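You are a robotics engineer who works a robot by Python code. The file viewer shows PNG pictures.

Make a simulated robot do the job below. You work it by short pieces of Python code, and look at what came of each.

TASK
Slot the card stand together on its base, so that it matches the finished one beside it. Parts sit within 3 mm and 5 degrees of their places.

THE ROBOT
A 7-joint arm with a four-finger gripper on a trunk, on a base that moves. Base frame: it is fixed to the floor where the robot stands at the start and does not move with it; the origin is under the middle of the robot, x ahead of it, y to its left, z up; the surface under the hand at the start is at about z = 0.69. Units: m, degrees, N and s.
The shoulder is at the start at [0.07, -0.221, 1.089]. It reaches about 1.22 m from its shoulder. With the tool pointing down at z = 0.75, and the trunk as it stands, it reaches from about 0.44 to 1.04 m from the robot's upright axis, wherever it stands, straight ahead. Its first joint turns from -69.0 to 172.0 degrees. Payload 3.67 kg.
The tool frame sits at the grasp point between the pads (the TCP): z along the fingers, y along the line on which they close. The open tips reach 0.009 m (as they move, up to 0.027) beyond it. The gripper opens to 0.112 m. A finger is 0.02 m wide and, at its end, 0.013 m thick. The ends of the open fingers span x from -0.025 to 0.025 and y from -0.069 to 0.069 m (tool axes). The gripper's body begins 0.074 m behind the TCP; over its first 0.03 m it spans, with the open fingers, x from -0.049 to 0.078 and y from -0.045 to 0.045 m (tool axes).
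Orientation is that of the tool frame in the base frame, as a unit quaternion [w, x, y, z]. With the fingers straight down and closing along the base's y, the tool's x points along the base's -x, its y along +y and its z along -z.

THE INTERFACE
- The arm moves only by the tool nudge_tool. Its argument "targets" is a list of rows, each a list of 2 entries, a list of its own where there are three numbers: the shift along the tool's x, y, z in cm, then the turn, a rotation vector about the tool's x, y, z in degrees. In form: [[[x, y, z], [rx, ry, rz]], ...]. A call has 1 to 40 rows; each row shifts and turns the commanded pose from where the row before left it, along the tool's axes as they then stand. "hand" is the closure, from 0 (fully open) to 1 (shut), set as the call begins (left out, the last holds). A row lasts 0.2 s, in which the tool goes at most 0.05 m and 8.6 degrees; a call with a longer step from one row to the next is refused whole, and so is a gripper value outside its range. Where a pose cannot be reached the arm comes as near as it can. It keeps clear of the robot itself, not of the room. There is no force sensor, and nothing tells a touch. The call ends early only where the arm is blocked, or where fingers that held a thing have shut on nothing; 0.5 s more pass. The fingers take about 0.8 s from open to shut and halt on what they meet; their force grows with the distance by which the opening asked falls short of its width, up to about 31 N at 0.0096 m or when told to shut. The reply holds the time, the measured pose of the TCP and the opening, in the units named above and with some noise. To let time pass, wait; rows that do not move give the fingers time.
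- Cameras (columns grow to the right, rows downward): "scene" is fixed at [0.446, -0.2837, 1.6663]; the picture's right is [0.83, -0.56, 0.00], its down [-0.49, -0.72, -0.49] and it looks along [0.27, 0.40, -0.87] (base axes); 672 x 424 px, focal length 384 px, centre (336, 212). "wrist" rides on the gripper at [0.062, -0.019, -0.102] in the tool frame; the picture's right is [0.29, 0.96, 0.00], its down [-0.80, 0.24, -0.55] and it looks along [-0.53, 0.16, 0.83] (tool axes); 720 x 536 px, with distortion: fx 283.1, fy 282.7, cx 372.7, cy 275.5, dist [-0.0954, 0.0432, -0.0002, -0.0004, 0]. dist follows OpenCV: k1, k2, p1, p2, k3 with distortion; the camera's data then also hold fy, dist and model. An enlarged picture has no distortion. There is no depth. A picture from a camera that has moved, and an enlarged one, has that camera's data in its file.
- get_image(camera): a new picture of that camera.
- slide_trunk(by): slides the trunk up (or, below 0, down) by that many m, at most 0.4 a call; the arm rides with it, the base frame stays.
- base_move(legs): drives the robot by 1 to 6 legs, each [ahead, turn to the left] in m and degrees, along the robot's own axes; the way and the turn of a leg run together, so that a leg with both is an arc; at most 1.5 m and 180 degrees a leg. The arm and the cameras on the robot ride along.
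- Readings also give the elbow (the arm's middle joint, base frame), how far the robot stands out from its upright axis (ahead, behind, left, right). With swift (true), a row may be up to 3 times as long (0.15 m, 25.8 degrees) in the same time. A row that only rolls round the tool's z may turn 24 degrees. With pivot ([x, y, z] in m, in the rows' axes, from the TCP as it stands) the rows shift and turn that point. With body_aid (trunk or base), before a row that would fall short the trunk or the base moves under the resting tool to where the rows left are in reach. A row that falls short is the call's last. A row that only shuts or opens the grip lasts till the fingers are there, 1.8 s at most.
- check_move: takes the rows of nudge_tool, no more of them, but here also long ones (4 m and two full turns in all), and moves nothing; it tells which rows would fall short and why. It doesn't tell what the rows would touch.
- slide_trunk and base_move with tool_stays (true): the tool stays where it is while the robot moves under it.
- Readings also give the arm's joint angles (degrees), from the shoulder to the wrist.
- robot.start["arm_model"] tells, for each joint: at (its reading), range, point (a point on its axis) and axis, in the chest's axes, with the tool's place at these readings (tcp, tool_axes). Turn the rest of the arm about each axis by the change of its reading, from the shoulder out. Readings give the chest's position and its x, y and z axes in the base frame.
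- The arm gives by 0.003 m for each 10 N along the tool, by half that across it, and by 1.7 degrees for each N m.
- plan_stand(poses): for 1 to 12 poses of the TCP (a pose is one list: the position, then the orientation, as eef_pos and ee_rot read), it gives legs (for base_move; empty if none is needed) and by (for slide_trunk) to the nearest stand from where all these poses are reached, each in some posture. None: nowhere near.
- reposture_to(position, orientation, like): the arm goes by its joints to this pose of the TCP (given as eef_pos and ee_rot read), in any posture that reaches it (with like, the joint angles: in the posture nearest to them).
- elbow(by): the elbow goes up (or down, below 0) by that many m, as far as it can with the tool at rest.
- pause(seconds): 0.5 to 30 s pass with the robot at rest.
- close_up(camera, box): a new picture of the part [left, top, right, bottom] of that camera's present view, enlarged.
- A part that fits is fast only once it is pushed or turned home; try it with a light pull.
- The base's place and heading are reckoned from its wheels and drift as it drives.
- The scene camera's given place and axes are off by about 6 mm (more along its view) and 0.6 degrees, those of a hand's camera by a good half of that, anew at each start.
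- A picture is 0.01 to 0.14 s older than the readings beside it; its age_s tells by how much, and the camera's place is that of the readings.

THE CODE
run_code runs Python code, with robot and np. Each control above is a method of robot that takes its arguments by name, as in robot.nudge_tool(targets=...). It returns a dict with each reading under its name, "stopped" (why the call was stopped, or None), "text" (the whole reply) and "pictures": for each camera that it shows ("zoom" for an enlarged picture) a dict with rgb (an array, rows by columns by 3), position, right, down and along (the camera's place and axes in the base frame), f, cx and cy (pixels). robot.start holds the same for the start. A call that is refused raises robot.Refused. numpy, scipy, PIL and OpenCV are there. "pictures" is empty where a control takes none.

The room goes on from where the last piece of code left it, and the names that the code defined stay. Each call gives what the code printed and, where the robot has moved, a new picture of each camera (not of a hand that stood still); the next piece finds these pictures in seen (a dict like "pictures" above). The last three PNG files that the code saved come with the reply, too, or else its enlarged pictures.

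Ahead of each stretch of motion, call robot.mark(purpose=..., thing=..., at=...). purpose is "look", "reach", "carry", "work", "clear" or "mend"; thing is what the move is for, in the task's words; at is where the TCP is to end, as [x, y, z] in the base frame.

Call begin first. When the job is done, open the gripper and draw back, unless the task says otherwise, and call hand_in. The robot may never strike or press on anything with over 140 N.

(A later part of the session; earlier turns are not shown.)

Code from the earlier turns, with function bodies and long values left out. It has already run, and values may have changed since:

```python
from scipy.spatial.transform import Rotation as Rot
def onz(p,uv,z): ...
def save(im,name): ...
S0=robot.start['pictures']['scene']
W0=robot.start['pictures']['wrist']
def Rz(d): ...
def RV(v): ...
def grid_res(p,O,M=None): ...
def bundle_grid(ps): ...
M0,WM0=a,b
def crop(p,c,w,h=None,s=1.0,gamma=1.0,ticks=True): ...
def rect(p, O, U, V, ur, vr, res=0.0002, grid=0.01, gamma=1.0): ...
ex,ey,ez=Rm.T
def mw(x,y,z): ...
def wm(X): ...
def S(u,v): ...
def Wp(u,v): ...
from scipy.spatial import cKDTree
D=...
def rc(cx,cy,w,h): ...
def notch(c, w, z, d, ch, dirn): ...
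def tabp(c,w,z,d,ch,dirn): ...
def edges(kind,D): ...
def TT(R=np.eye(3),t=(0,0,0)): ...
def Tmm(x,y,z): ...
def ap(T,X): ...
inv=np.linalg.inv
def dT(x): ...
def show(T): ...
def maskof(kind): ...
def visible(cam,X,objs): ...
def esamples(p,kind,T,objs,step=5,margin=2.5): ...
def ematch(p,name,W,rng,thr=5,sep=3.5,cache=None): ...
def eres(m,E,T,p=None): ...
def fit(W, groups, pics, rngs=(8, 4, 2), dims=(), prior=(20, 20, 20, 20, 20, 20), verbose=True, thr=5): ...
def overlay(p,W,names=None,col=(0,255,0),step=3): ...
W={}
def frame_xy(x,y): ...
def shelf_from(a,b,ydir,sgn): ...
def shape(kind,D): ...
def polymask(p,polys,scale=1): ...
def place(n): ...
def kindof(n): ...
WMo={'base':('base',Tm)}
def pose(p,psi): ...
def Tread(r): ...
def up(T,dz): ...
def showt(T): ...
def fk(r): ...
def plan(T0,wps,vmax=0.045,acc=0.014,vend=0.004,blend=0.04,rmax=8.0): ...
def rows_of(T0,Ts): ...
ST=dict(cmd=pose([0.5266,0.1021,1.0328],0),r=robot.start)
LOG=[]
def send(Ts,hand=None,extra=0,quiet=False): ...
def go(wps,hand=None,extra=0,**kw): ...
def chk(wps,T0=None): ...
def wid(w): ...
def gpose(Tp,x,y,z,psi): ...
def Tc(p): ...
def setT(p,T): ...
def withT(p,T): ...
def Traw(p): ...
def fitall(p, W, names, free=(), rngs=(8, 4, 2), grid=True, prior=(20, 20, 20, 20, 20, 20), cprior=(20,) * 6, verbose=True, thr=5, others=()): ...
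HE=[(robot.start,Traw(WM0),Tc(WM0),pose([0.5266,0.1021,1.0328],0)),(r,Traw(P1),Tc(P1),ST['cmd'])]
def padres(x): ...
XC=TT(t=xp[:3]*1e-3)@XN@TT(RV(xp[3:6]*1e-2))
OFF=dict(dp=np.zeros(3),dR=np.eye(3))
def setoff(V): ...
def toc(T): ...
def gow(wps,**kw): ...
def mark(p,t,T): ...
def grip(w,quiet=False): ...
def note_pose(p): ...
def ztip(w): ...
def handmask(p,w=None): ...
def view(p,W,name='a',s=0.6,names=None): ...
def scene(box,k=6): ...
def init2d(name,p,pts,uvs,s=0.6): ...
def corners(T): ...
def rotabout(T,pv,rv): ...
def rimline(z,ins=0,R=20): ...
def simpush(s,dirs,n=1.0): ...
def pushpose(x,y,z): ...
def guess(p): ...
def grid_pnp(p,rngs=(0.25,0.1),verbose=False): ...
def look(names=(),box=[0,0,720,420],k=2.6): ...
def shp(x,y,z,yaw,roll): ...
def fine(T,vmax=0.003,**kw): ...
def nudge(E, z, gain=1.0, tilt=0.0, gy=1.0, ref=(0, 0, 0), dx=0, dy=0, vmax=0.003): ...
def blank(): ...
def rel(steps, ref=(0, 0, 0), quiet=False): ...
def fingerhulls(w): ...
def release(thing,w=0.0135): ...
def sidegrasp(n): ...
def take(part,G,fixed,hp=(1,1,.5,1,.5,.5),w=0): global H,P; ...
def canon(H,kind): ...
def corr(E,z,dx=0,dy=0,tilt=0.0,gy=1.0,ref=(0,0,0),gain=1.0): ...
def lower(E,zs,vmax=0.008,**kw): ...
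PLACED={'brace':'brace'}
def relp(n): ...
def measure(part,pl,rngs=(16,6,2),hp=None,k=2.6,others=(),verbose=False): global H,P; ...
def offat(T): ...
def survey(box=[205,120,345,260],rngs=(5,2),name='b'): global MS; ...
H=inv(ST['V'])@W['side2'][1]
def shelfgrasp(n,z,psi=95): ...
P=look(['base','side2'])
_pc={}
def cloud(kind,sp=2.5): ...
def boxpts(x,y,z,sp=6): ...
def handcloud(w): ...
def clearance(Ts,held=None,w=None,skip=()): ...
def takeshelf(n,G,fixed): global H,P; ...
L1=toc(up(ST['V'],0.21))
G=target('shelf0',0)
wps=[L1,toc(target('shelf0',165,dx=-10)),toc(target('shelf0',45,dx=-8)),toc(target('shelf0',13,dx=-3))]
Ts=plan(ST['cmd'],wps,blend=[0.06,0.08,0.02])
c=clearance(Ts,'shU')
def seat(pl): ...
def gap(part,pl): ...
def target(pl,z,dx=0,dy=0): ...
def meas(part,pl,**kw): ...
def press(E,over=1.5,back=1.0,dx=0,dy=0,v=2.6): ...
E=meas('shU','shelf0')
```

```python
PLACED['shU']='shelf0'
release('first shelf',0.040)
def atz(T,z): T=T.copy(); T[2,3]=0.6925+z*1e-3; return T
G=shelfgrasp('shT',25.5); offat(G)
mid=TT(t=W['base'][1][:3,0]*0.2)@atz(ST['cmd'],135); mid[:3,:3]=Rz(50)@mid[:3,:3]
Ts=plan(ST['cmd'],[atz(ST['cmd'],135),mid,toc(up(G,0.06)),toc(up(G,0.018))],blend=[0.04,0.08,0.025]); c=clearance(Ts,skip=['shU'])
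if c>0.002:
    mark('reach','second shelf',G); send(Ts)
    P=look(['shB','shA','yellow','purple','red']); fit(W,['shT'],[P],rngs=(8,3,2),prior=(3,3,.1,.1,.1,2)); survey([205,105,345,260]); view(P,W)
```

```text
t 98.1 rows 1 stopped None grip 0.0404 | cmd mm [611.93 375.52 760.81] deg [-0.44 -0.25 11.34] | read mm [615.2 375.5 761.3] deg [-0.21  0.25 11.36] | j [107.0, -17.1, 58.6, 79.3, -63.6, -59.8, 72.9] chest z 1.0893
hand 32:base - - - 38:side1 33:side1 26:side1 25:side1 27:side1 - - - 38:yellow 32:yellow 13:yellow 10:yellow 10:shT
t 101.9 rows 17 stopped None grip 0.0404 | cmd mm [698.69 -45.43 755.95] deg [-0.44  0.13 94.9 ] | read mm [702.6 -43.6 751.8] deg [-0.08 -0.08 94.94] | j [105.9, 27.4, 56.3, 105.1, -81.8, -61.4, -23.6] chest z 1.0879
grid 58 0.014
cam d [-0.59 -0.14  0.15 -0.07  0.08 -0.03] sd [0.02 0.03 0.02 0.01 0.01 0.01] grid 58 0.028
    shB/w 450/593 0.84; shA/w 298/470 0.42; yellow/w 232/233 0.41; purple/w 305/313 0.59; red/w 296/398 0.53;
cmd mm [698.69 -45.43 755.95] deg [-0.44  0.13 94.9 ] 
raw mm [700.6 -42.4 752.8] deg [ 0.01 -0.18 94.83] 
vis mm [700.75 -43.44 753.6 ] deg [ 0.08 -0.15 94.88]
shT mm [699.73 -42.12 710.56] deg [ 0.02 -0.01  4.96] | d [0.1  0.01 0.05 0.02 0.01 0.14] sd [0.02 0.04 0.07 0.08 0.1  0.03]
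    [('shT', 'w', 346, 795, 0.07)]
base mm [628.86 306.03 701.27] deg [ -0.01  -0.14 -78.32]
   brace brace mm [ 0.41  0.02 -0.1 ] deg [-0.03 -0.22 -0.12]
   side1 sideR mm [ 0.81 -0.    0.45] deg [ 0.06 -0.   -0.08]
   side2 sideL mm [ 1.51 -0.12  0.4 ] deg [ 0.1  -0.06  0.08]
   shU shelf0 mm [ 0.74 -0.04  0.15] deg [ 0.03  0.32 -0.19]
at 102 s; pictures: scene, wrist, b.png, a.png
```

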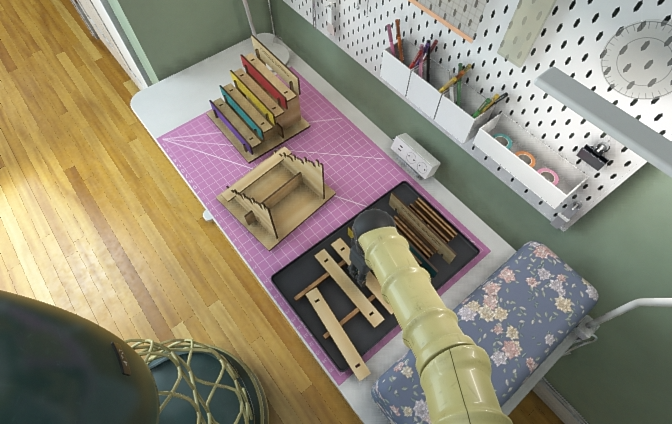

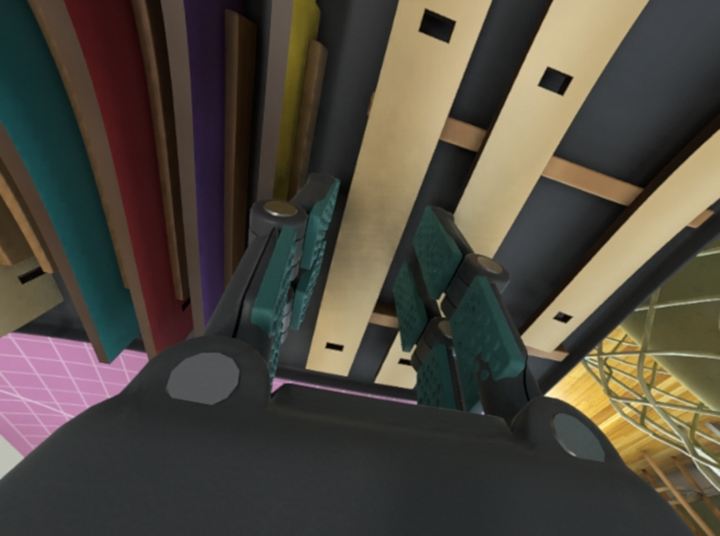

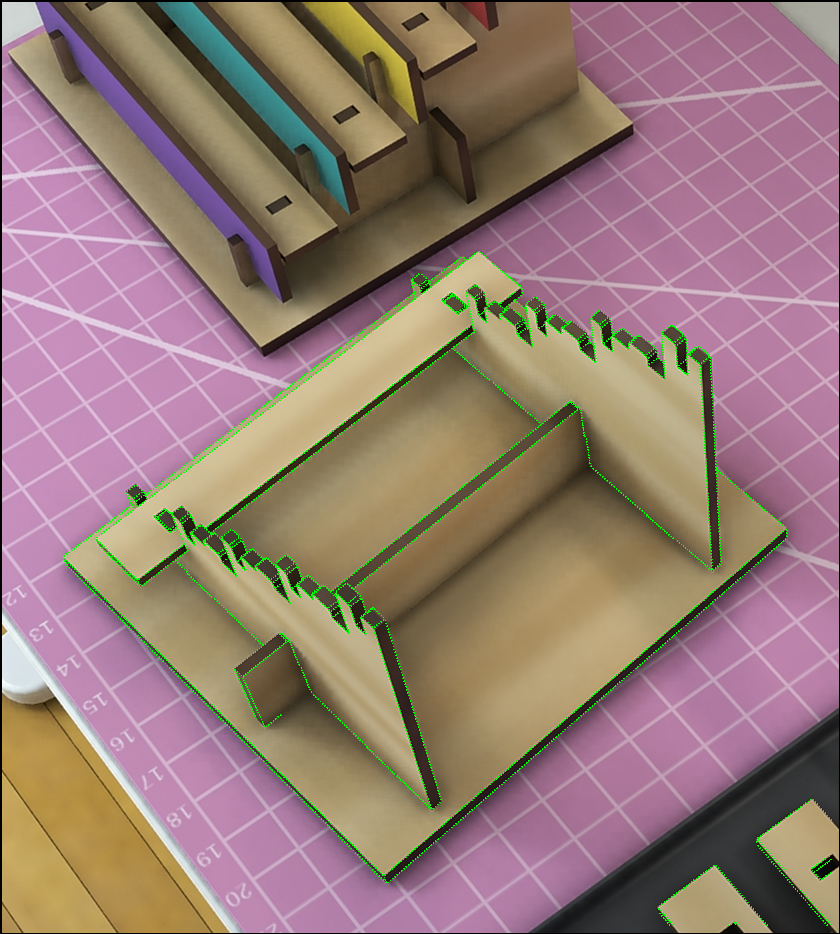

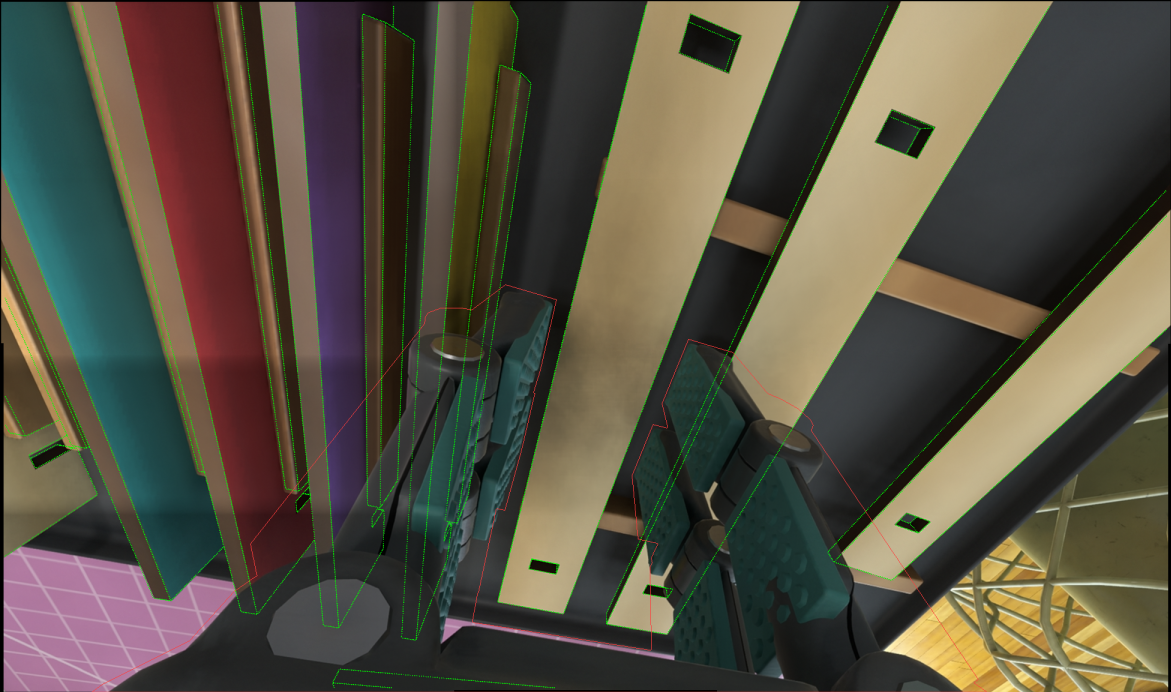

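```python
for c_,r_ in LOG:
    if r_['eef_pos'][1]<0.05: print(r_['t'],wm(r_['eef_pos']).round(0),wm(r_['elbow']).round(0))
print('foot',wm(onz(W0,[(80,80),(95,130),(118,360)],0.6905)))
i1=rect(W0,mw(0,-476,0),ex,ez,(-0.02,0.56),(-0.02,0.3),0.0006,0.05)
i2=rect(M0,mw(0,-476,280),ex,ey,(-0.02,0.56),(-0.2,0.03),0.0006,0.05)
i3=rect(S0|dict(position=M0['position'],right=M0['right'],down=M0['down'],along=M0['along']),mw(0,-476,280),ex,ey,(-0.02,0.56),(-0.2,0.03),0.0006,0.05)
save(np.vstack([i1,i2,i3]),'a')
```

```text
7.9 [ 205. -260.   46.] [   5. -507.  631.]
8.6 [ 203. -260.   45.] [   7. -507.  631.]
38.5 [ 378. -258.   97.] [  39. -566.  469.]
40.4 [ 376. -256.   63.] [  43. -564.  453.]
41.0 [ 376. -255.   63.] [  43. -564.  453.]
58.2 [ 439. -262.  153.] [  49. -533.  470.]
59.7 [ 439. -267.  117.] [  52. -530.  453.]
60.3 [ 439. -267.  117.] [  53. -530.  454.]
74.8 [ 472. -267.  150.] [  61. -503.  456.]
76.4 [ 468. -262.  121.] [  64. -502.  445.]
76.9 [ 468. -262.  120.] [  64. -502.  445.]
101.9 [ 204. -260.   59.] [   2. -636.  507.]
foot [[  40.6542 -495.4642   -2.    ]
 [  99.4826 -500.5685   -2.    ]
 [ 646.746  -628.9918   -2.    ]]
at 102 s; pictures: a.png
```

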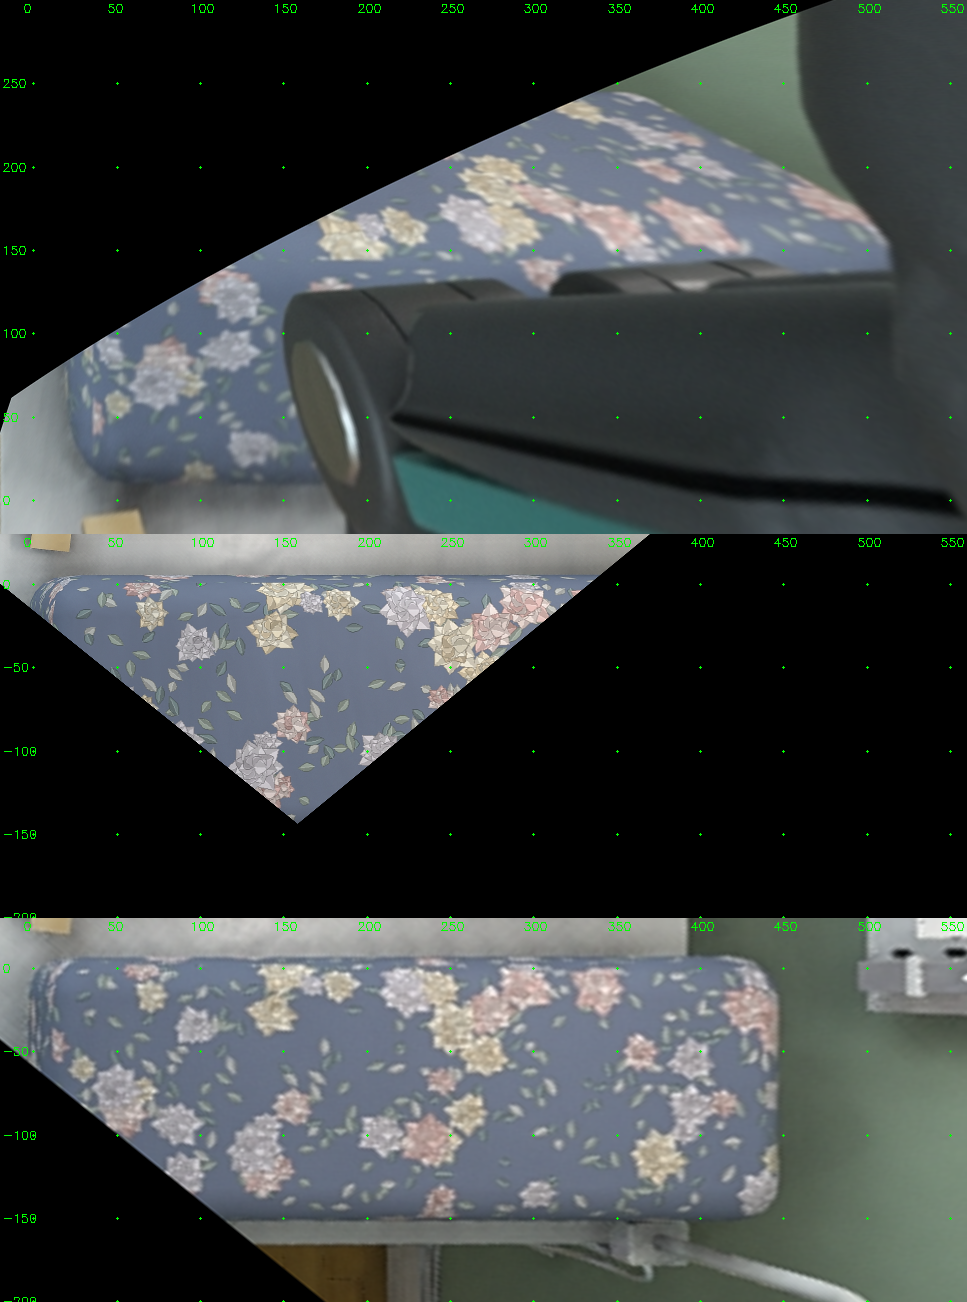

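```python
def carry_to(part,pl,thing,hover,dxh=-3):
    global E
    V=ST['V']; zc=0.6925+0.180+0.022+H[2,3]
    L1=toc(up(V,0.075))
    G=target(pl,0); offat(G)
    xb=135-place(pl)[0,3]*1000; zr=max((zc-G[2,3])*1000,hover+16)
    back=target(pl,zr,dx=xb+60); back[:3,:3]=Rz(15)@back[:3,:3]
    wps=[L1,toc(back),toc(target(pl,zr,dx=dxh*2.5)),toc(target(pl,hover,dx=dxh))]
    Ts=plan(ST['cmd'],wps,blend=[0.025,0.05,float(np.clip((zr-hover)*0.6e-3,0.012,0.08))]); c=clearance(Ts[2:],part) if False else clearance(Ts,part)
    assert c>0.002,'path too close'
    mark('carry',thing,G); r=send(Ts); assert not r['stopped']
    E=meas(part,pl); view(P,W)
G=shelfgrasp('shT',25.5)
takeshelf('shT',G,['shB','shA','yellow','purple','red'])
assert 0.030<ST['r']['grip_width']<0.034 and H[2,3]<0.0298
carry_to('shT','shelf1','second shelf',13)
```

```text
t 103.3 rows 5 stopped None grip 0.0404 | cmd mm [697.92 -47.11 738.42] deg [-0.53  0.26 94.98] | read mm [700.1 -46.4 736.2] deg [-0.16  0.01 94.94] | j [105.1, 27.3, 55.2, 105.1, -82.9, -60.1, -23.2] chest z 1.0879
t 103.9 rows 1 stopped None grip 0.0318 | cmd mm [697.92 -47.11 738.42] deg [-0.53  0.26 94.98] | read mm [701.9 -47.3 736.8] deg [-0.08 -0.08 94.94] | j [105.2, 27.3, 55.2, 105.0, -82.8, -60.1, -23.3] chest z 1.0879
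grid 32 0.012
cam d [-0.52 -0.04  0.27 -0.06  0.04 -0.02] sd [0.02 0.03 0.02 0.01 0.01 0.01] grid 32 0.019
    shB/w 436/581 1.03; shA/w 285/436 0.48; yellow/w 276/277 0.57; purple/w 341/349 0.64; red/w 402/404 0.66;
cmd mm [697.92 -47.11 738.42] deg [-0.53  0.26 94.98] 
raw mm [700.15 -46.06 736.64] deg [ 0.01 -0.21 94.87] 
vis mm [699.04 -46.79 737.13] deg [ 0.06 -0.15 94.88]
shT mm [698.74 -42.31 710.48] deg [0.12 0.16 4.93] | d [-0.99 -0.1  -0.08  0.18  0.29 -0.06] sd [0.01 0.04 0.04 0.06 0.26 0.02]
    [('shT', 'w', 559, 607, 0.05)]
H mm [-4.42 -0.12 26.66] deg [179.96  -0.1  -90.05]
hand 5:shB 10:shB 22:yellow - - - - - - - - - - - - - - - 37:brace 34:brace
held 19:shB 22:shB 33:yellow - - - - - - - 36:side2 22:side2 21:side1 21:side1 22:side1 - 32:side1 4:side1 3:side1 3:side1
t 108.5 rows 20 stopped None grip 0.0318 | cmd mm [619.25 330.85 809.54] deg [-0.35 -0.35 11.48] | read mm [621.3 331.  808.6] deg [ 0.1  -0.13 11.93] | j [112.3, -12.0, 58.9, 85.7, -61.4, -58.8, 71.6] chest z 1.0881
grid 298 base 273/291 0.09; brace 232/241 0.05; side1 278/427 0.20; side2 181/239 0.19; shU 119/277 0.12; shT 471/608 0.18;
base mm [628.72 306.01 701.29] deg [ -0.05  -0.13 -78.36] cmd-vis [-0.36 -3.27  1.02]
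H mm [-4.32 -0.1  26.81] deg [-179.89   -0.13  -90.06] 
ERR mm [-2.74  1.03 12.08] deg [0.22 0.35 0.25]
SEAT mm [-3.6   1.   11.65] deg [0.24 0.22 0.43] spread -0.32 near [-2.93  0.85 11.27] far [-4.28  1.16 12.04]
at 109 s; pictures: scene, wrist, a.png
```

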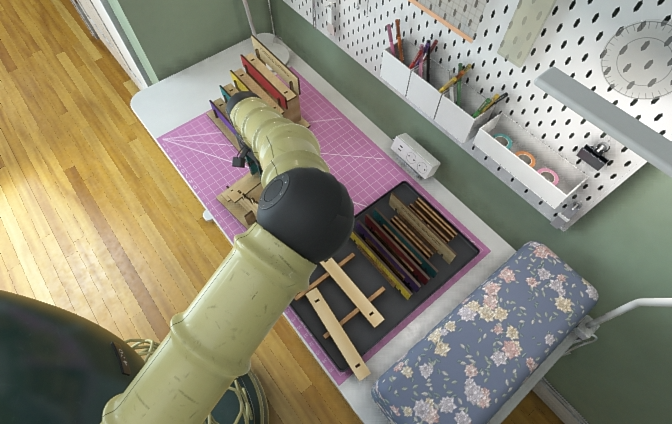

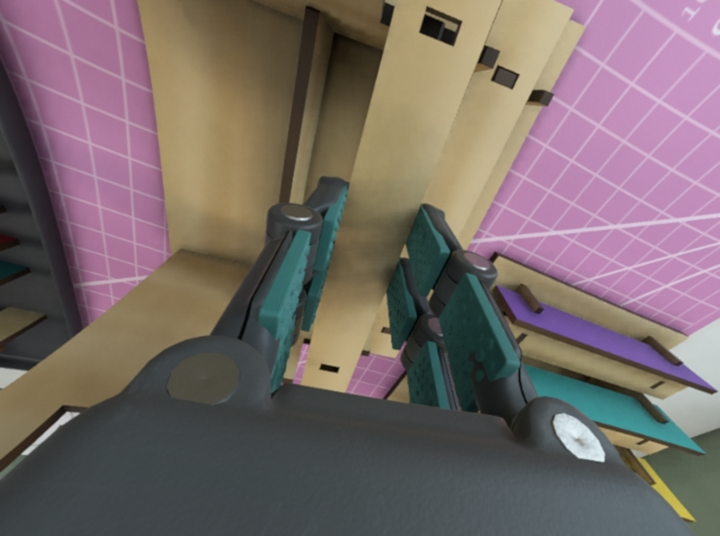

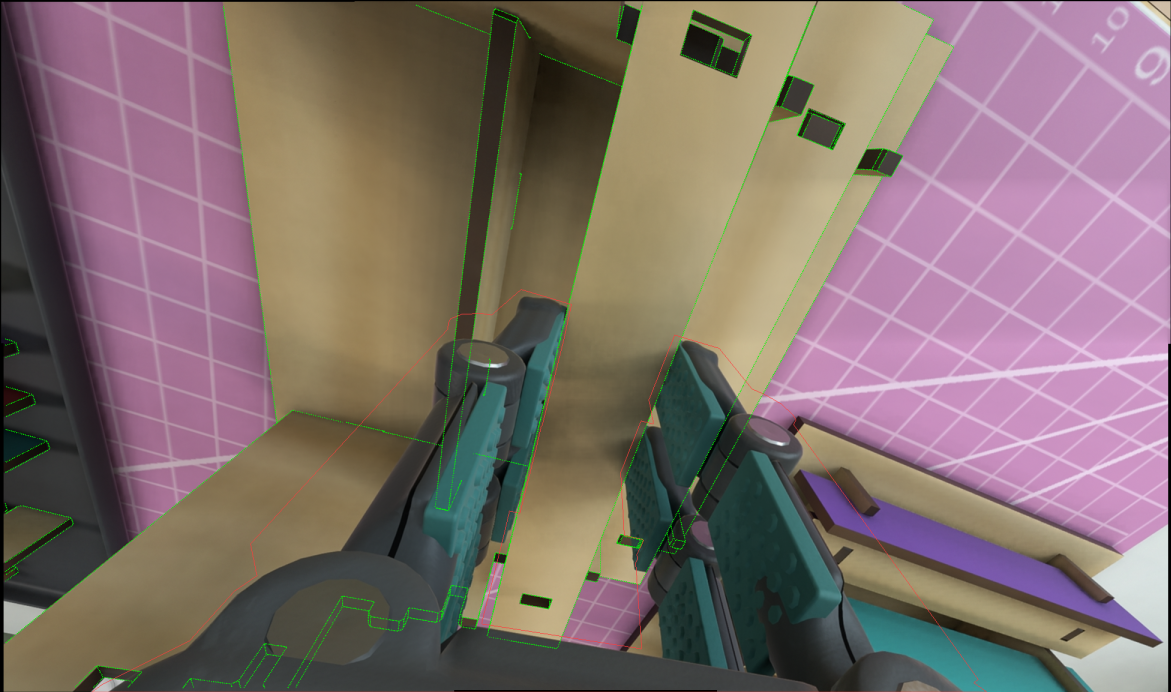

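```python
def aligned(E,tx=0.8,ty=0.35):
    a_=ap(E,[[0,-0.0904,0],[0,0.0904,0]])*1000
    return abs(a_[:,0]).max()<tx and abs(E[1,3])*1000<ty
def setshelf(part,pl,thing):
    global E
    mark('work',thing+', pressed onto its tabs',target(pl,0))
    press(E,over=1.2,back=0,dx=-E[0,3]*500,dy=-E[1,3]*500); E=meas(part,pl)
lower(E,[8],dx=-0.2,gy=1,vmax=0.003)
E=meas('shT','shelf1')
if aligned(E): setshelf('shT','shelf1','second shelf')
```

```text
t 109.5 rows 3 stopped None grip 0.0318 | cmd mm [618.95 327.34 805.89] deg [-0.35 -0.35 11.05] | read mm [621.8 327.3 805. ] deg [-0.21  0.25 11.36] | j [112.3, -11.9, 58.6, 86.0, -61.1, -58.9, 71.9] chest z 1.0881
grid 295 base 291/306 0.10; brace 222/228 0.05; side1 322/504 0.15; side2 181/245 0.15; shU 351/466 0.10; shT 493/579 0.16;
base mm [628.89 306.07 701.34] deg [ -0.04  -0.12 -78.33] cmd-vis [ 0.44 -2.48 -0.48]
H mm [-4.35 -0.11 26.72] deg [-179.96   -0.14  -90.05] 
ERR mm [ 1.46 -1.22  9.93] deg [-0.22  0.   -0.3 ]
SEAT mm [ 0.7  -1.01  9.51] deg [-0.18 -0.12 -0.17] spread -0.46 near [ 0.44 -1.25  9.8 ] far [ 0.97 -0.78  9.22]
at 110 s; pictures: scene, wrist
```

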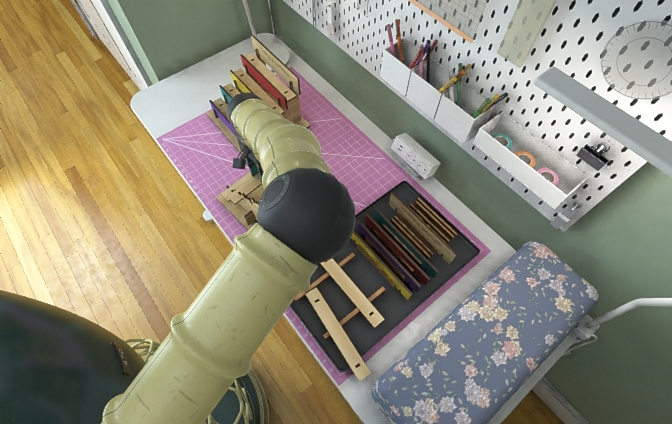

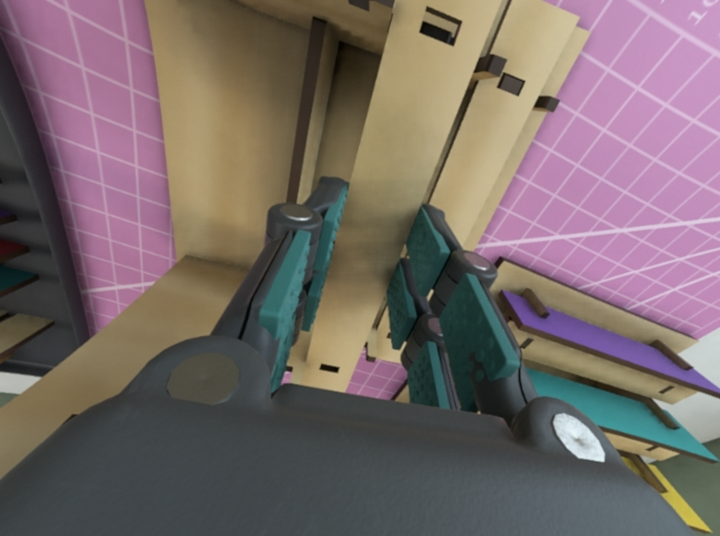

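```python
lower(E,[7.2],gy=0,gain=0.8,vmax=0.003)
E=meas('shT','shelf1')
if aligned(E,1.0,0.4): setshelf('shT','shelf1','second shelf')
```

```text
t 110.3 rows 2 stopped None grip 0.0318 | cmd mm [619.63 328.05 803.58] deg [-0.35 -0.35 11.05] | read mm [622.9 328.  803.5] deg [-0.2   0.36 11.02] | j [112.2, -12.1, 58.5, 85.6, -61.0, -58.8, 72.0] chest z 1.0881
grid 284 base 279/298 0.07; brace 238/239 0.04; side1 281/467 0.18; side2 194/247 0.15; shU 345/450 0.07; shT 487/577 0.14;
base mm [628.76 306.03 701.35] deg [ -0.03  -0.12 -78.34] cmd-vis [-1.11 -2.77 -0.79]
H mm [-4.37 -0.11 26.72] deg [-179.97   -0.1   -90.05] 
ERR mm [0.95 1.36 7.92] deg [-0.21 -0.   -0.64]
SEAT mm [0.16 1.3  7.5 ] deg [-0.16 -0.13 -0.56] spread -0.25 near [-0.72  1.17  7.76] far [1.03 1.42 7.25]
at 110 s; pictures: scene, wrist
```

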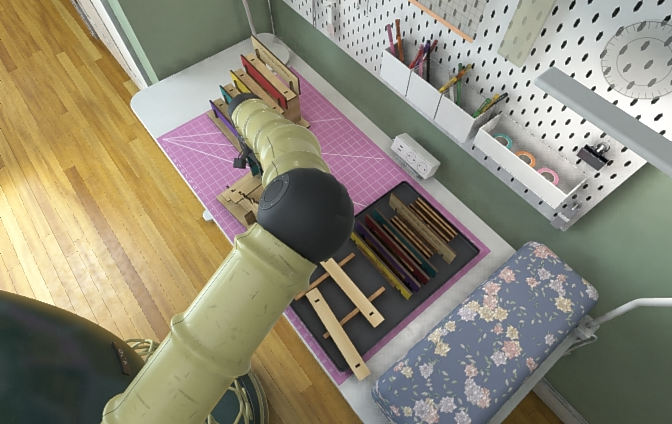

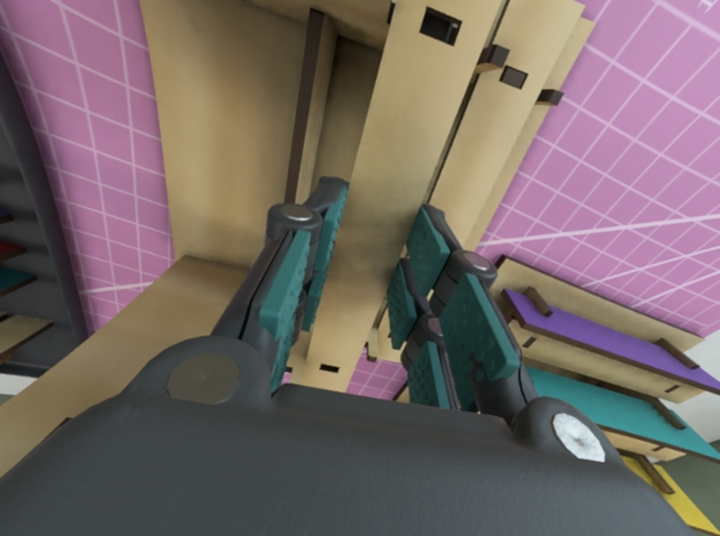

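```python
rel([(-0.1,-0.4,-0.4,0,0,0.15),(-0.15,-0.7,-1.1,0,0,0.3),(-0.15,-0.8,-2.2,0,0,0.3),(-0.15,-0.85,-3.6,0,0,0.3)])
E=meas('shT','shelf1')
if E[2,3]<0.005 and abs(E[2,1])<0.008: setshelf('shT','shelf1','second shelf')
```

```text
t 111.7 rows 4 stopped None grip 0.0318 | cmd mm [618.77 328.   799.98] deg [-0.35 -0.35 11.35] | read mm [621.2 329.3 799.1] deg [-0.21  0.25 11.48] | j [112.0, -12.1, 58.2, 85.7, -61.2, -58.5, 71.6] chest z 1.0881
grid 282 base 279/299 0.06; brace 241/241 0.07; side1 320/501 0.17; side2 197/278 0.16; shU 344/458 0.06; shT 494/576 0.14;
base mm [628.78 306.01 701.36] deg [ -0.02  -0.1  -78.35] cmd-vis [-1.1  -2.38 -0.58]
H mm [-4.39 -0.11 26.73] deg [-179.98   -0.14  -90.05] 
ERR mm [1.09 0.41 4.08] deg [-0.28  0.02 -0.11]
SEAT mm [0.3  0.34 3.68] deg [-0.23 -0.08 -0.05] spread -0.22 near [0.22 0.23 4.05] far [0.38 0.46 3.31]
t 113.3 rows 3 stopped None grip 0.0318 | cmd mm [618.57 328.1  795.1 ] deg [-0.35 -0.35 11.35] | read mm [621.9 328.9 795.4] deg [-0.11  0.01 11.48] | j [111.9, -12.3, 57.9, 85.8, -61.5, -57.9, 71.9] chest z 1.0881
grid 275 base 280/304 0.05; brace 239/248 0.06; side1 304/496 0.19; side2 232/302 0.15; shU 344/460 0.07; shT 468/527 0.09;
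base mm [628.78 306.03 701.39] deg [ -0.01  -0.1  -78.34] cmd-vis [-1.02 -2.69 -1.71]
H mm [-4.56 -0.08 26.96] deg [179.85  -0.19 -90.07] 
ERR mm [0.59 0.56 0.1 ] deg [-0.11  0.14 -0.07]
SEAT mm [-0.24  0.42 -0.31] deg [-0.07  0.04 -0.01] spread -0.05 near [-0.25  0.39 -0.2 ] far [-0.23  0.44 -0.41]
at 113 s; pictures: scene, wrist
```

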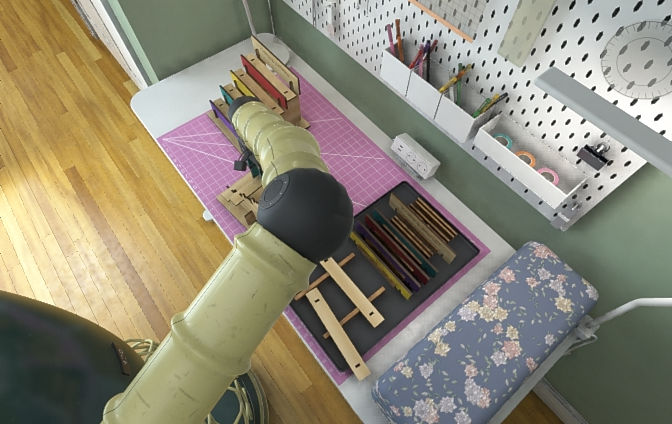

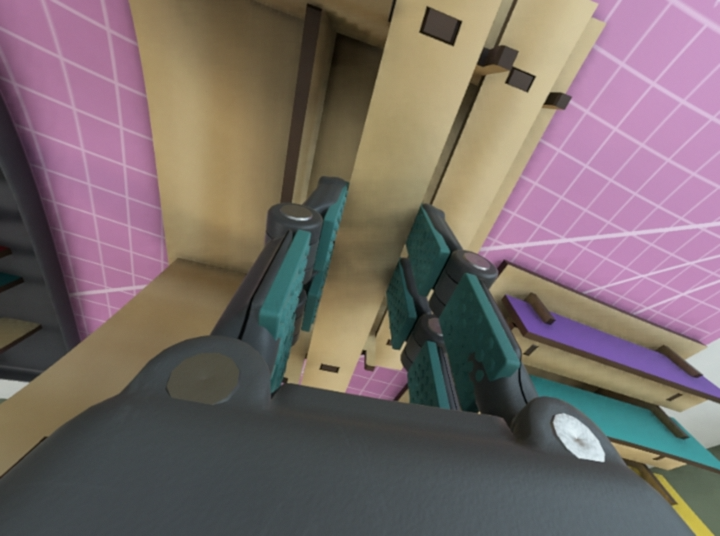

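```python
def expect(E,a=0.6):
    V=ST['V']; hs=[(c,cam@inv(XC)) for _,_,cam,c in HE[-16:]]
    hs=[(c,v) for c,v in hs if np.linalg.norm(v[:3,3]-V[:3,3])<0.14 and Rot.from_matrix(v[:3,:3].T@V[:3,:3]).magnitude()<0.2]
    yw=lambda c,v: Rot.from_matrix(c[:3,:3]@v[:3,:3].T).as_rotvec()[2]
    dp=a*(OFF['dp']-np.mean([c[:3,3]-v[:3,3] for c,v in hs],0)); dy=a*(yw(ST['cmd'],V)-np.mean([yw(c,v) for c,v in hs]))
    E2=TT(Rz(np.degrees(dy))@E[:3,:3],E[:3,3]+W['base'][1][:3,:3].T@dp); print('expect',len(hs),show(E2)); return E2
def reach_tray(G,thing,hov,skip,hand=None,zmid=135):
    offat(G); zz=max(zmid,(ST['cmd'][2,3]-0.6925)*1000+28)
    xb=ap(inv(W['base'][1]),ST['cmd'][:3,3])[0]
    mid=TT(t=W['base'][1][:3,0]*max(0.16-xb,0.07))@atz(ST['cmd'],zz); mid[:3,:3]=Rz(15+150*(0.11-xb))@mid[:3,:3]
    Ts=plan(ST['cmd'],[atz(ST['cmd'],zz),mid,toc(up(G,hov+0.04)),toc(up(G,hov))],blend=[max(0.012,(zz*1e-3+0.6925-ST['cmd'][2,3])*0.45),0.06,0.025]); c=clearance(Ts,skip=skip)
    assert c>0.002,'path too close'
    mark('reach',thing,G); r=send(Ts,hand=hand); assert not r['stopped']
PLACED['shT']='shelf1'
release('second shelf',0.042)
W['shB']=('shelf',TT(Rz(5.22),W['shB'][1][:3,3]))
G=shelfgrasp('shB',25.5)
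reach_tray(G,'third shelf',0.018,[])
FX=['shA','yellow','purple','red','teal']
P=look(FX); fit(W,['shB'],[P],rngs=(8,3,2),prior=(3,3,.1,.1,.1,2)); survey([205,105,345,260])
G=shelfgrasp('shB',25.5)
takeshelf('shB',G,FX); blank()
```

```text
t 114.0 rows 1 stopped None grip 0.0422 | cmd mm [618.57 328.1  795.1 ] deg [-0.35 -0.35 11.35] | read mm [621.7 328.6 795.1] deg [ 0.15  0.33 11.59] | j [111.8, -12.1, 58.0, 85.8, -61.3, -57.8, 71.6] chest z 1.0886
hand 2:shT 4:shT 18:shT 22:shT 26:side1 26:side1 30:side1 - - - - - - 30:shB 14:shB 10:shB
t 117.6 rows 16 stopped None grip 0.0422 | cmd mm [644.33 -49.15 755.64] deg [-0.55  0.35 95.28] | read mm [646.6 -49.5 753.7] deg [ 0.01  0.32 95.27] | j [109.6, 28.1, 52.5, 113.1, -83.6, -58.3, -17.8] chest z 1.0889
grid 66 0.014
cmd mm [644.33 -49.15 755.64] deg [-0.55  0.35 95.28] 
raw mm [646.16 -48.79 754.18] deg [-0.04  0.19 95.39] 
vis mm [644.88 -49.87 754.85] deg [-0.02  0.25 95.23]
shB mm [645.12 -45.33 710.57] deg [ 0.04 -0.    5.2 ] | d [-0.47 -0.18  0.19  0.06 -0.   -0.04] sd [0.01 0.05 0.04 0.05 0.09 0.01]
    [('shB', 'w', 719, 801, 0.06)]
base mm [628.89 306.   701.39] deg [ -0.01  -0.09 -78.33]
   brace brace mm [ 0.24  0.02 -0.13] deg [-0.05 -0.01 -0.07]
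   side1 sideR mm [ 0.86 -0.06  0.45] deg [ 0.08  0.05 -0.03]
   side2 sideL mm [ 1.51 -0.17  0.37] deg [ 0.1  -0.07  0.07]
   shU shelf0 mm [ 0.83 -0.41 -0.01] deg [ 0.28  0.51 -0.3 ]
   shT shelf1 mm [ 0.69  0.27 -0.01] deg [-0.11  0.15  0.04]
t 118.8 rows 5 stopped None grip 0.0422 | cmd mm [644.84 -47.62 736.85] deg [-0.53  0.07 95.25] | read mm [648.1 -47.7 733.9] deg [ 0.07 -0.25 95.27] | j [108.3, 27.4, 51.6, 112.3, -84.6, -56.6, -17.6] chest z 1.0893
t 119.7 rows 1 stopped None grip 0.0321 | cmd mm [644.84 -47.62 736.85] deg [-0.53  0.07 95.25] | read mm [648.  -47.6 734.9] deg [ 0.07 -0.25 95.27] | j [108.3, 27.4, 51.6, 112.4, -84.6, -56.6, -17.6] chest z 1.0893
grid 31 0.01
cam d [-0.6   0.   -0.06 -0.02  0.1  -0.01] sd [0.05 0.1  0.08 0.02 0.02 0.02] grid 30 0.042
    shA/w 346/517 0.20; yellow/w 417/418 0.45; purple/w 237/243 0.55; red/w 72/73 0.48;
cmd mm [644.84 -47.62 736.85] deg [-0.53  0.07 95.25] 
raw mm [645.96 -47.47 735.23] deg [ 0.05 -0.38 95.34] 
vis mm [645.85 -47.9  735.89] deg [ 0.11 -0.28 95.29]
shB mm [645.69 -45.29 711.35] deg [0.06 0.24 5.29] | d [ 0.57 -0.02  0.78  0.04  0.42  0.16] sd [0.01 0.02 0.04 0.05 0.25 0.02]
    [('shB', 'w', 549, 595, 0.06)]
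H mm [-2.49 -0.13 24.55] deg [179.77  -0.13 -90.  ]
at 120 s; pictures: scene, wrist, b.png
```

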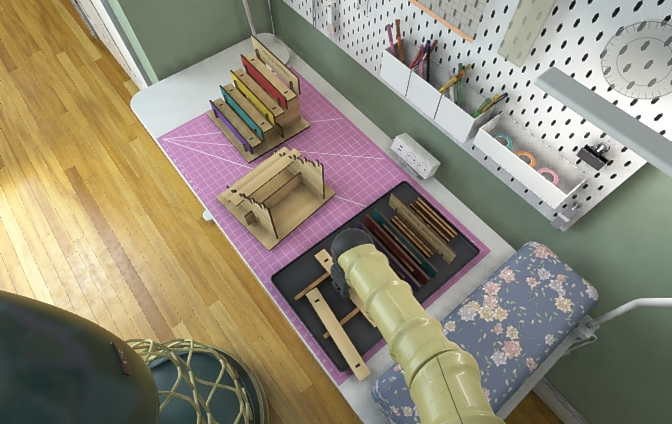

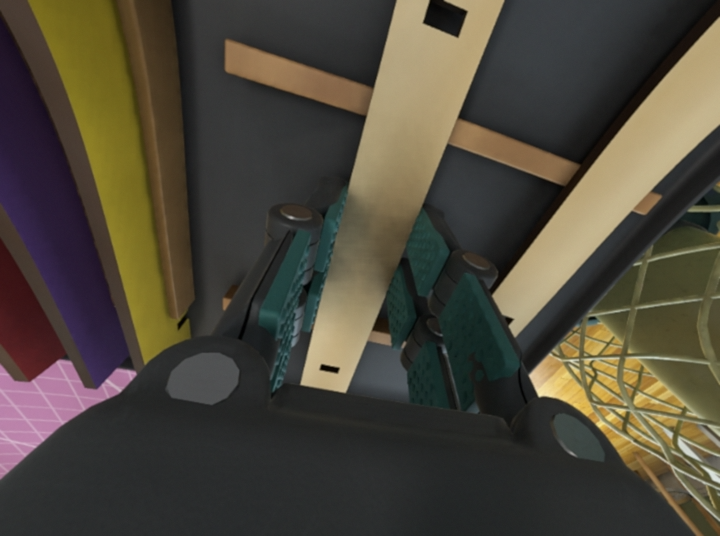

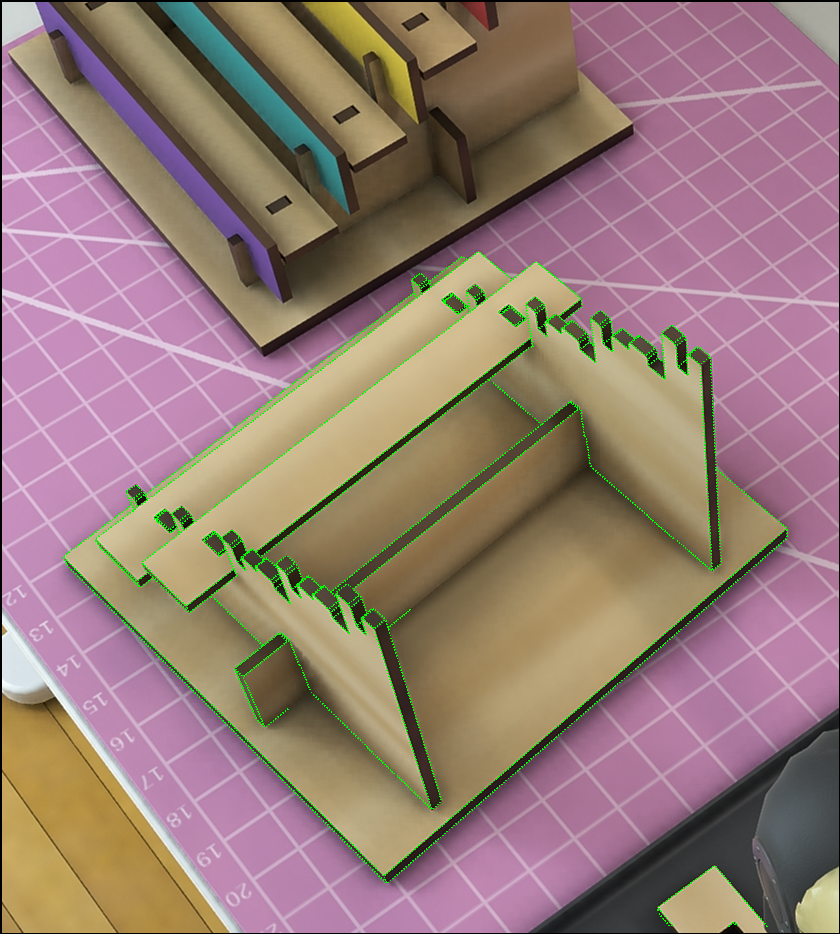

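```python
carry_to('shB','shelf2','third shelf',13)
lower(expect(E),[7.7],dx=-0.2,gy=1,vmax=0.003)
E=meas('shB','shelf2')
if aligned(E,0.9,0.35): setshelf('shB','shelf2','third shelf')
```

```text
hand 36:shA 37:shA - - - - - - - - - - - - - - - - 38:shT
held - - - - - - - - - - 37:side2 30:side2 21:side2 20:side1 20:side1 29:side1 4:side2 3:side2 3:side2
t 124.0 rows 19 stopped None grip 0.0321 | cmd mm [630.34 283.81 841.81] deg [-0.34 -0.63 11.49] | read mm [635.6 283.9 842.1] deg [-0.01 -0.11 11.59] | j [116.8, -7.5, 57.6, 90.3, -58.6, -58.0, 69.1] chest z 1.089
grid 354 base 263/264 0.09; side1 306/520 0.13; side2 68/109 0.19; shU 145/189 0.06; shT 205/343 0.06; shB 520/592 0.09;
base mm [629.   306.07 701.38] deg [ -0.04  -0.1  -78.34] cmd-vis [-2.12 -1.51 -1.07]
H mm [-2.3  -0.11 24.5 ] deg [179.84  -0.17 -90.01] 
ERR mm [-0.44  1.47 14.4 ] deg [0.01 0.22 0.01]
SEAT mm [-1.41  1.86 14.  ] deg [0.03 0.12 0.08] spread -0.38 near [-1.29  1.67 13.96] far [-1.53  2.04 14.04]
expect 9 mm [-2.25  1.24 14.02] deg [0.03 0.12 0.05]
t 125.0 rows 4 stopped None grip 0.0321 | cmd mm [629.54 281.54 835.5 ] deg [-0.34 -0.63 11.44] | read mm [633.1 281.3 835. ] deg [-0.01 -0.11 11.59] | j [116.6, -7.6, 57.2, 90.6, -58.8, -57.3, 69.2] chest z 1.089
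grid 340 base 267/270 0.09; brace 1/3 0.00; side1 327/581 0.13; side2 87/126 0.13; shU 131/189 0.05; shT 349/469 0.11; shB 534/592 0.13;
base mm [628.98 306.07 701.4 ] deg [ -0.03  -0.09 -78.33] cmd-vis [-1.63 -2.08 -1.24]
H mm [-2.28 -0.11 24.54] deg [179.86  -0.17 -90.01] 
ERR mm [ 0.95 -0.13  8.19] deg [0.04 0.22 0.01]
SEAT mm [-0.02  0.27  7.81] deg [0.05 0.13 0.09] spread -0.44 near [0.12 0.05 7.74] far [-0.16  0.49  7.88]
t 126.3 rows 5 stopped None grip 0.0321 | cmd mm [629.4  281.49 826.48] deg [-0.34 -0.63 11.44] | read mm [633.3 281.1 827.5] deg [-0.04 -0.34 11.71] | j [116.3, -7.9, 56.6, 90.7, -59.1, -56.5, 69.5] chest z 1.089
grid 320 base 275/278 0.07; side1 370/644 0.14; side2 81/175 0.18; shU 131/198 0.06; shT 347/464 0.08; shB 423/516 0.06;
base mm [628.97 306.07 701.43] deg [ -0.01  -0.09 -78.33] cmd-vis [-1.03 -1.84 -2.13]
H mm [-2.29 -0.1  24.73] deg [179.73  -0.23 -90.01] 
ERR mm [ 1.07 -0.78 -0.15] deg [-0.    0.27  0.03]
SEAT mm [ 0.27 -0.49 -0.51] deg [ 0.    0.17 -0.03] spread -0.41 near [ 0.23 -0.69 -0.52] far [ 0.32 -0.28 -0.5 ]
at 126 s; pictures: scene, wrist
```

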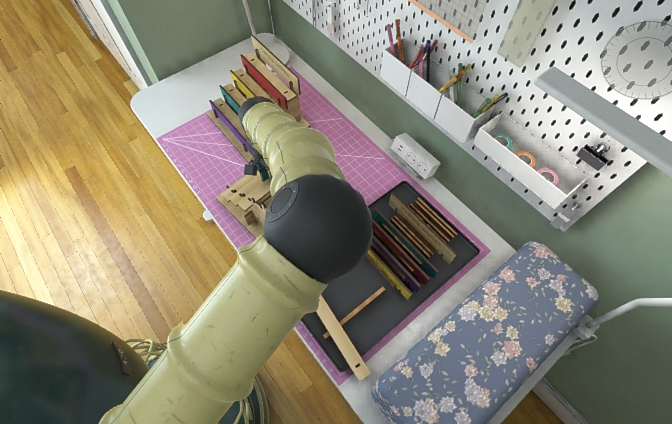

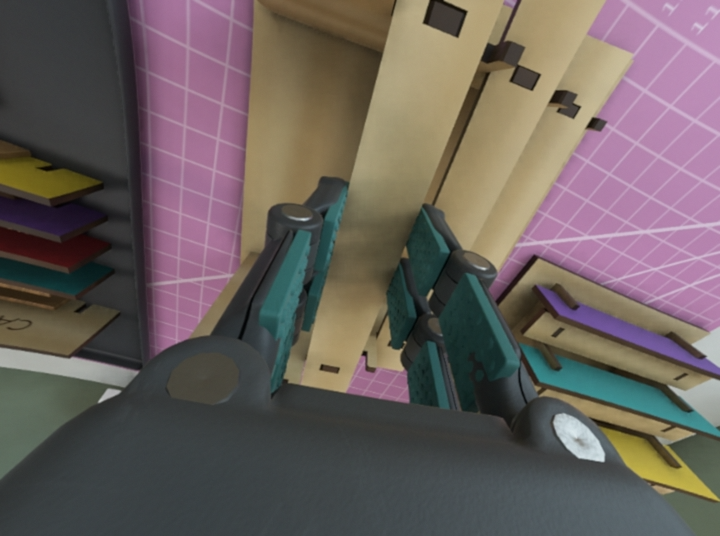

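```python
PLACED['shB']='shelf2'
release('third shelf',0.042)
G=shelfgrasp('shA',28.4)
reach_tray(G,'last shelf',0.016,['shB'])
FX=['yellow','purple','red','teal','sign']
P=look(FX); fit(W,['shA'],[P],rngs=(8,3,2),prior=(3,3,.3,.3,.3,2)); survey([205,105,345,260])
G=shelfgrasp('shA',28.4)
takeshelf('shA',G,FX); blank()
```

```text
t 126.9 rows 1 stopped None grip 0.0419 | cmd mm [629.4  281.49 826.48] deg [-0.34 -0.63 11.44] | read mm [633.6 280.9 827.2] deg [-0.04 -0.34 11.71] | j [116.3, -7.9, 56.6, 90.7, -59.1, -56.5, 69.4] chest z 1.089
hand 24:shT 36:shT - - 39:side1 35:side1 - - - - - - 32:shA 15:shA 11:shA
t 130.4 rows 15 stopped None grip 0.0419 | cmd mm [ 556.56 -127.58  755.93] deg [-0.95 -1.18 89.12] | read mm [ 559.8 -127.   754.9] deg [-0.31 -1.46 89.11] | j [116.6, 36.8, 43.5, 127.7, -90.2, -52.5, -6.9] chest z 1.089
grid 11 0.019
cam d [ 0.23 -0.6  -1.35  0.01  0.16 -0.06] sd [0.32 0.18 0.32 0.03 0.03 0.03] grid 11 0.028
    yellow/w 196/221 0.35; purple/w 80/82 0.37; red/w 12/13 0.42;
cmd mm [ 556.56 -127.58  755.93] deg [-0.95 -1.18 89.12] 
raw mm [ 556.2  -126.14  755.89] deg [-0.39 -1.56 89.04] 
vis mm [ 555.87 -128.56  756.15] deg [-0.35 -1.49 89.09]
shA mm [ 557.33 -124.01  710.86] deg [ 1.08 -0.43 -0.87] | d [-0.43 -0.19  0.34 -0.48 -0.1   0.09] sd [0.01 0.09 0.06 0.08 0.22 0.02]
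    [('shA', 'w', 717, 785, 0.14)]
base mm [628.85 305.97 701.44] deg [ -0.01  -0.08 -78.33]
   brace brace mm [ 0.27  0.08 -0.17] deg [-0.05 -0.03 -0.04]
   side1 sideR mm [ 0.93 -0.03  0.39] deg [ 0.1   0.04 -0.01]
   side2 sideL mm [ 1.16 -0.18  0.32] deg [ 0.05 -0.08  0.12]
   shU shelf0 mm [ 0.65 -0.37 -0.1 ] deg [ 0.3   0.46 -0.16]
   shT shelf1 mm [ 0.54  0.08 -0.06] deg [0.13 0.2  0.02]
   shB shelf2 mm [ 0.89 -0.44 -0.12] deg [0.01 0.26 0.05]
t 131.6 rows 5 stopped None grip 0.0419 | cmd mm [ 557.75 -126.57  738.96] deg [-1.03 -0.78 89.17] | read mm [ 560.4 -125.8  737.9] deg [-0.31 -1.14 89.03] | j [114.6, 36.1, 43.3, 126.8, -92.1, -52.3, -5.9] chest z 1.0898
t 132.1 rows 1 stopped None grip 0.0318 | cmd mm [ 557.75 -126.57  738.96] deg [-1.03 -0.78 89.17] | read mm [ 559.9 -127.4  739.1] deg [-0.31 -1.14 89.03] | j [114.7, 36.1, 43.4, 126.9, -92.0, -52.4, -5.9] chest z 1.0898
grid 0 
cam d [ 4.13 -1.21 -1.7   0.02  0.03 -0.  ] sd [0.41 0.25 0.32 0.05 0.05 0.05] grid 0 
    yellow/w 127/141 0.31; purple/w 1/1 1.05;
cmd mm [ 557.75 -126.57  738.96] deg [-1.03 -0.78 89.17] 
raw mm [ 559.14 -124.86  738.83] deg [-0.37 -1.22 89.12] 
vis mm [ 555.33 -130.3   739.74] deg [-0.36 -1.21 89.13]
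shA mm [ 555.7  -126.3   710.73] deg [ 1.16 -0.23 -0.88] | d [-1.59 -2.32 -0.07  0.13  0.35 -0.03] sd [0.02 0.3  0.12 0.15 0.27 0.02]
    [('shA', 'w', 518, 607, 0.11)]
H mm [-3.4  -0.12 29.1 ] deg [179.95  -0.13 -89.99]
at 132 s; pictures: scene, wrist, b.png
```

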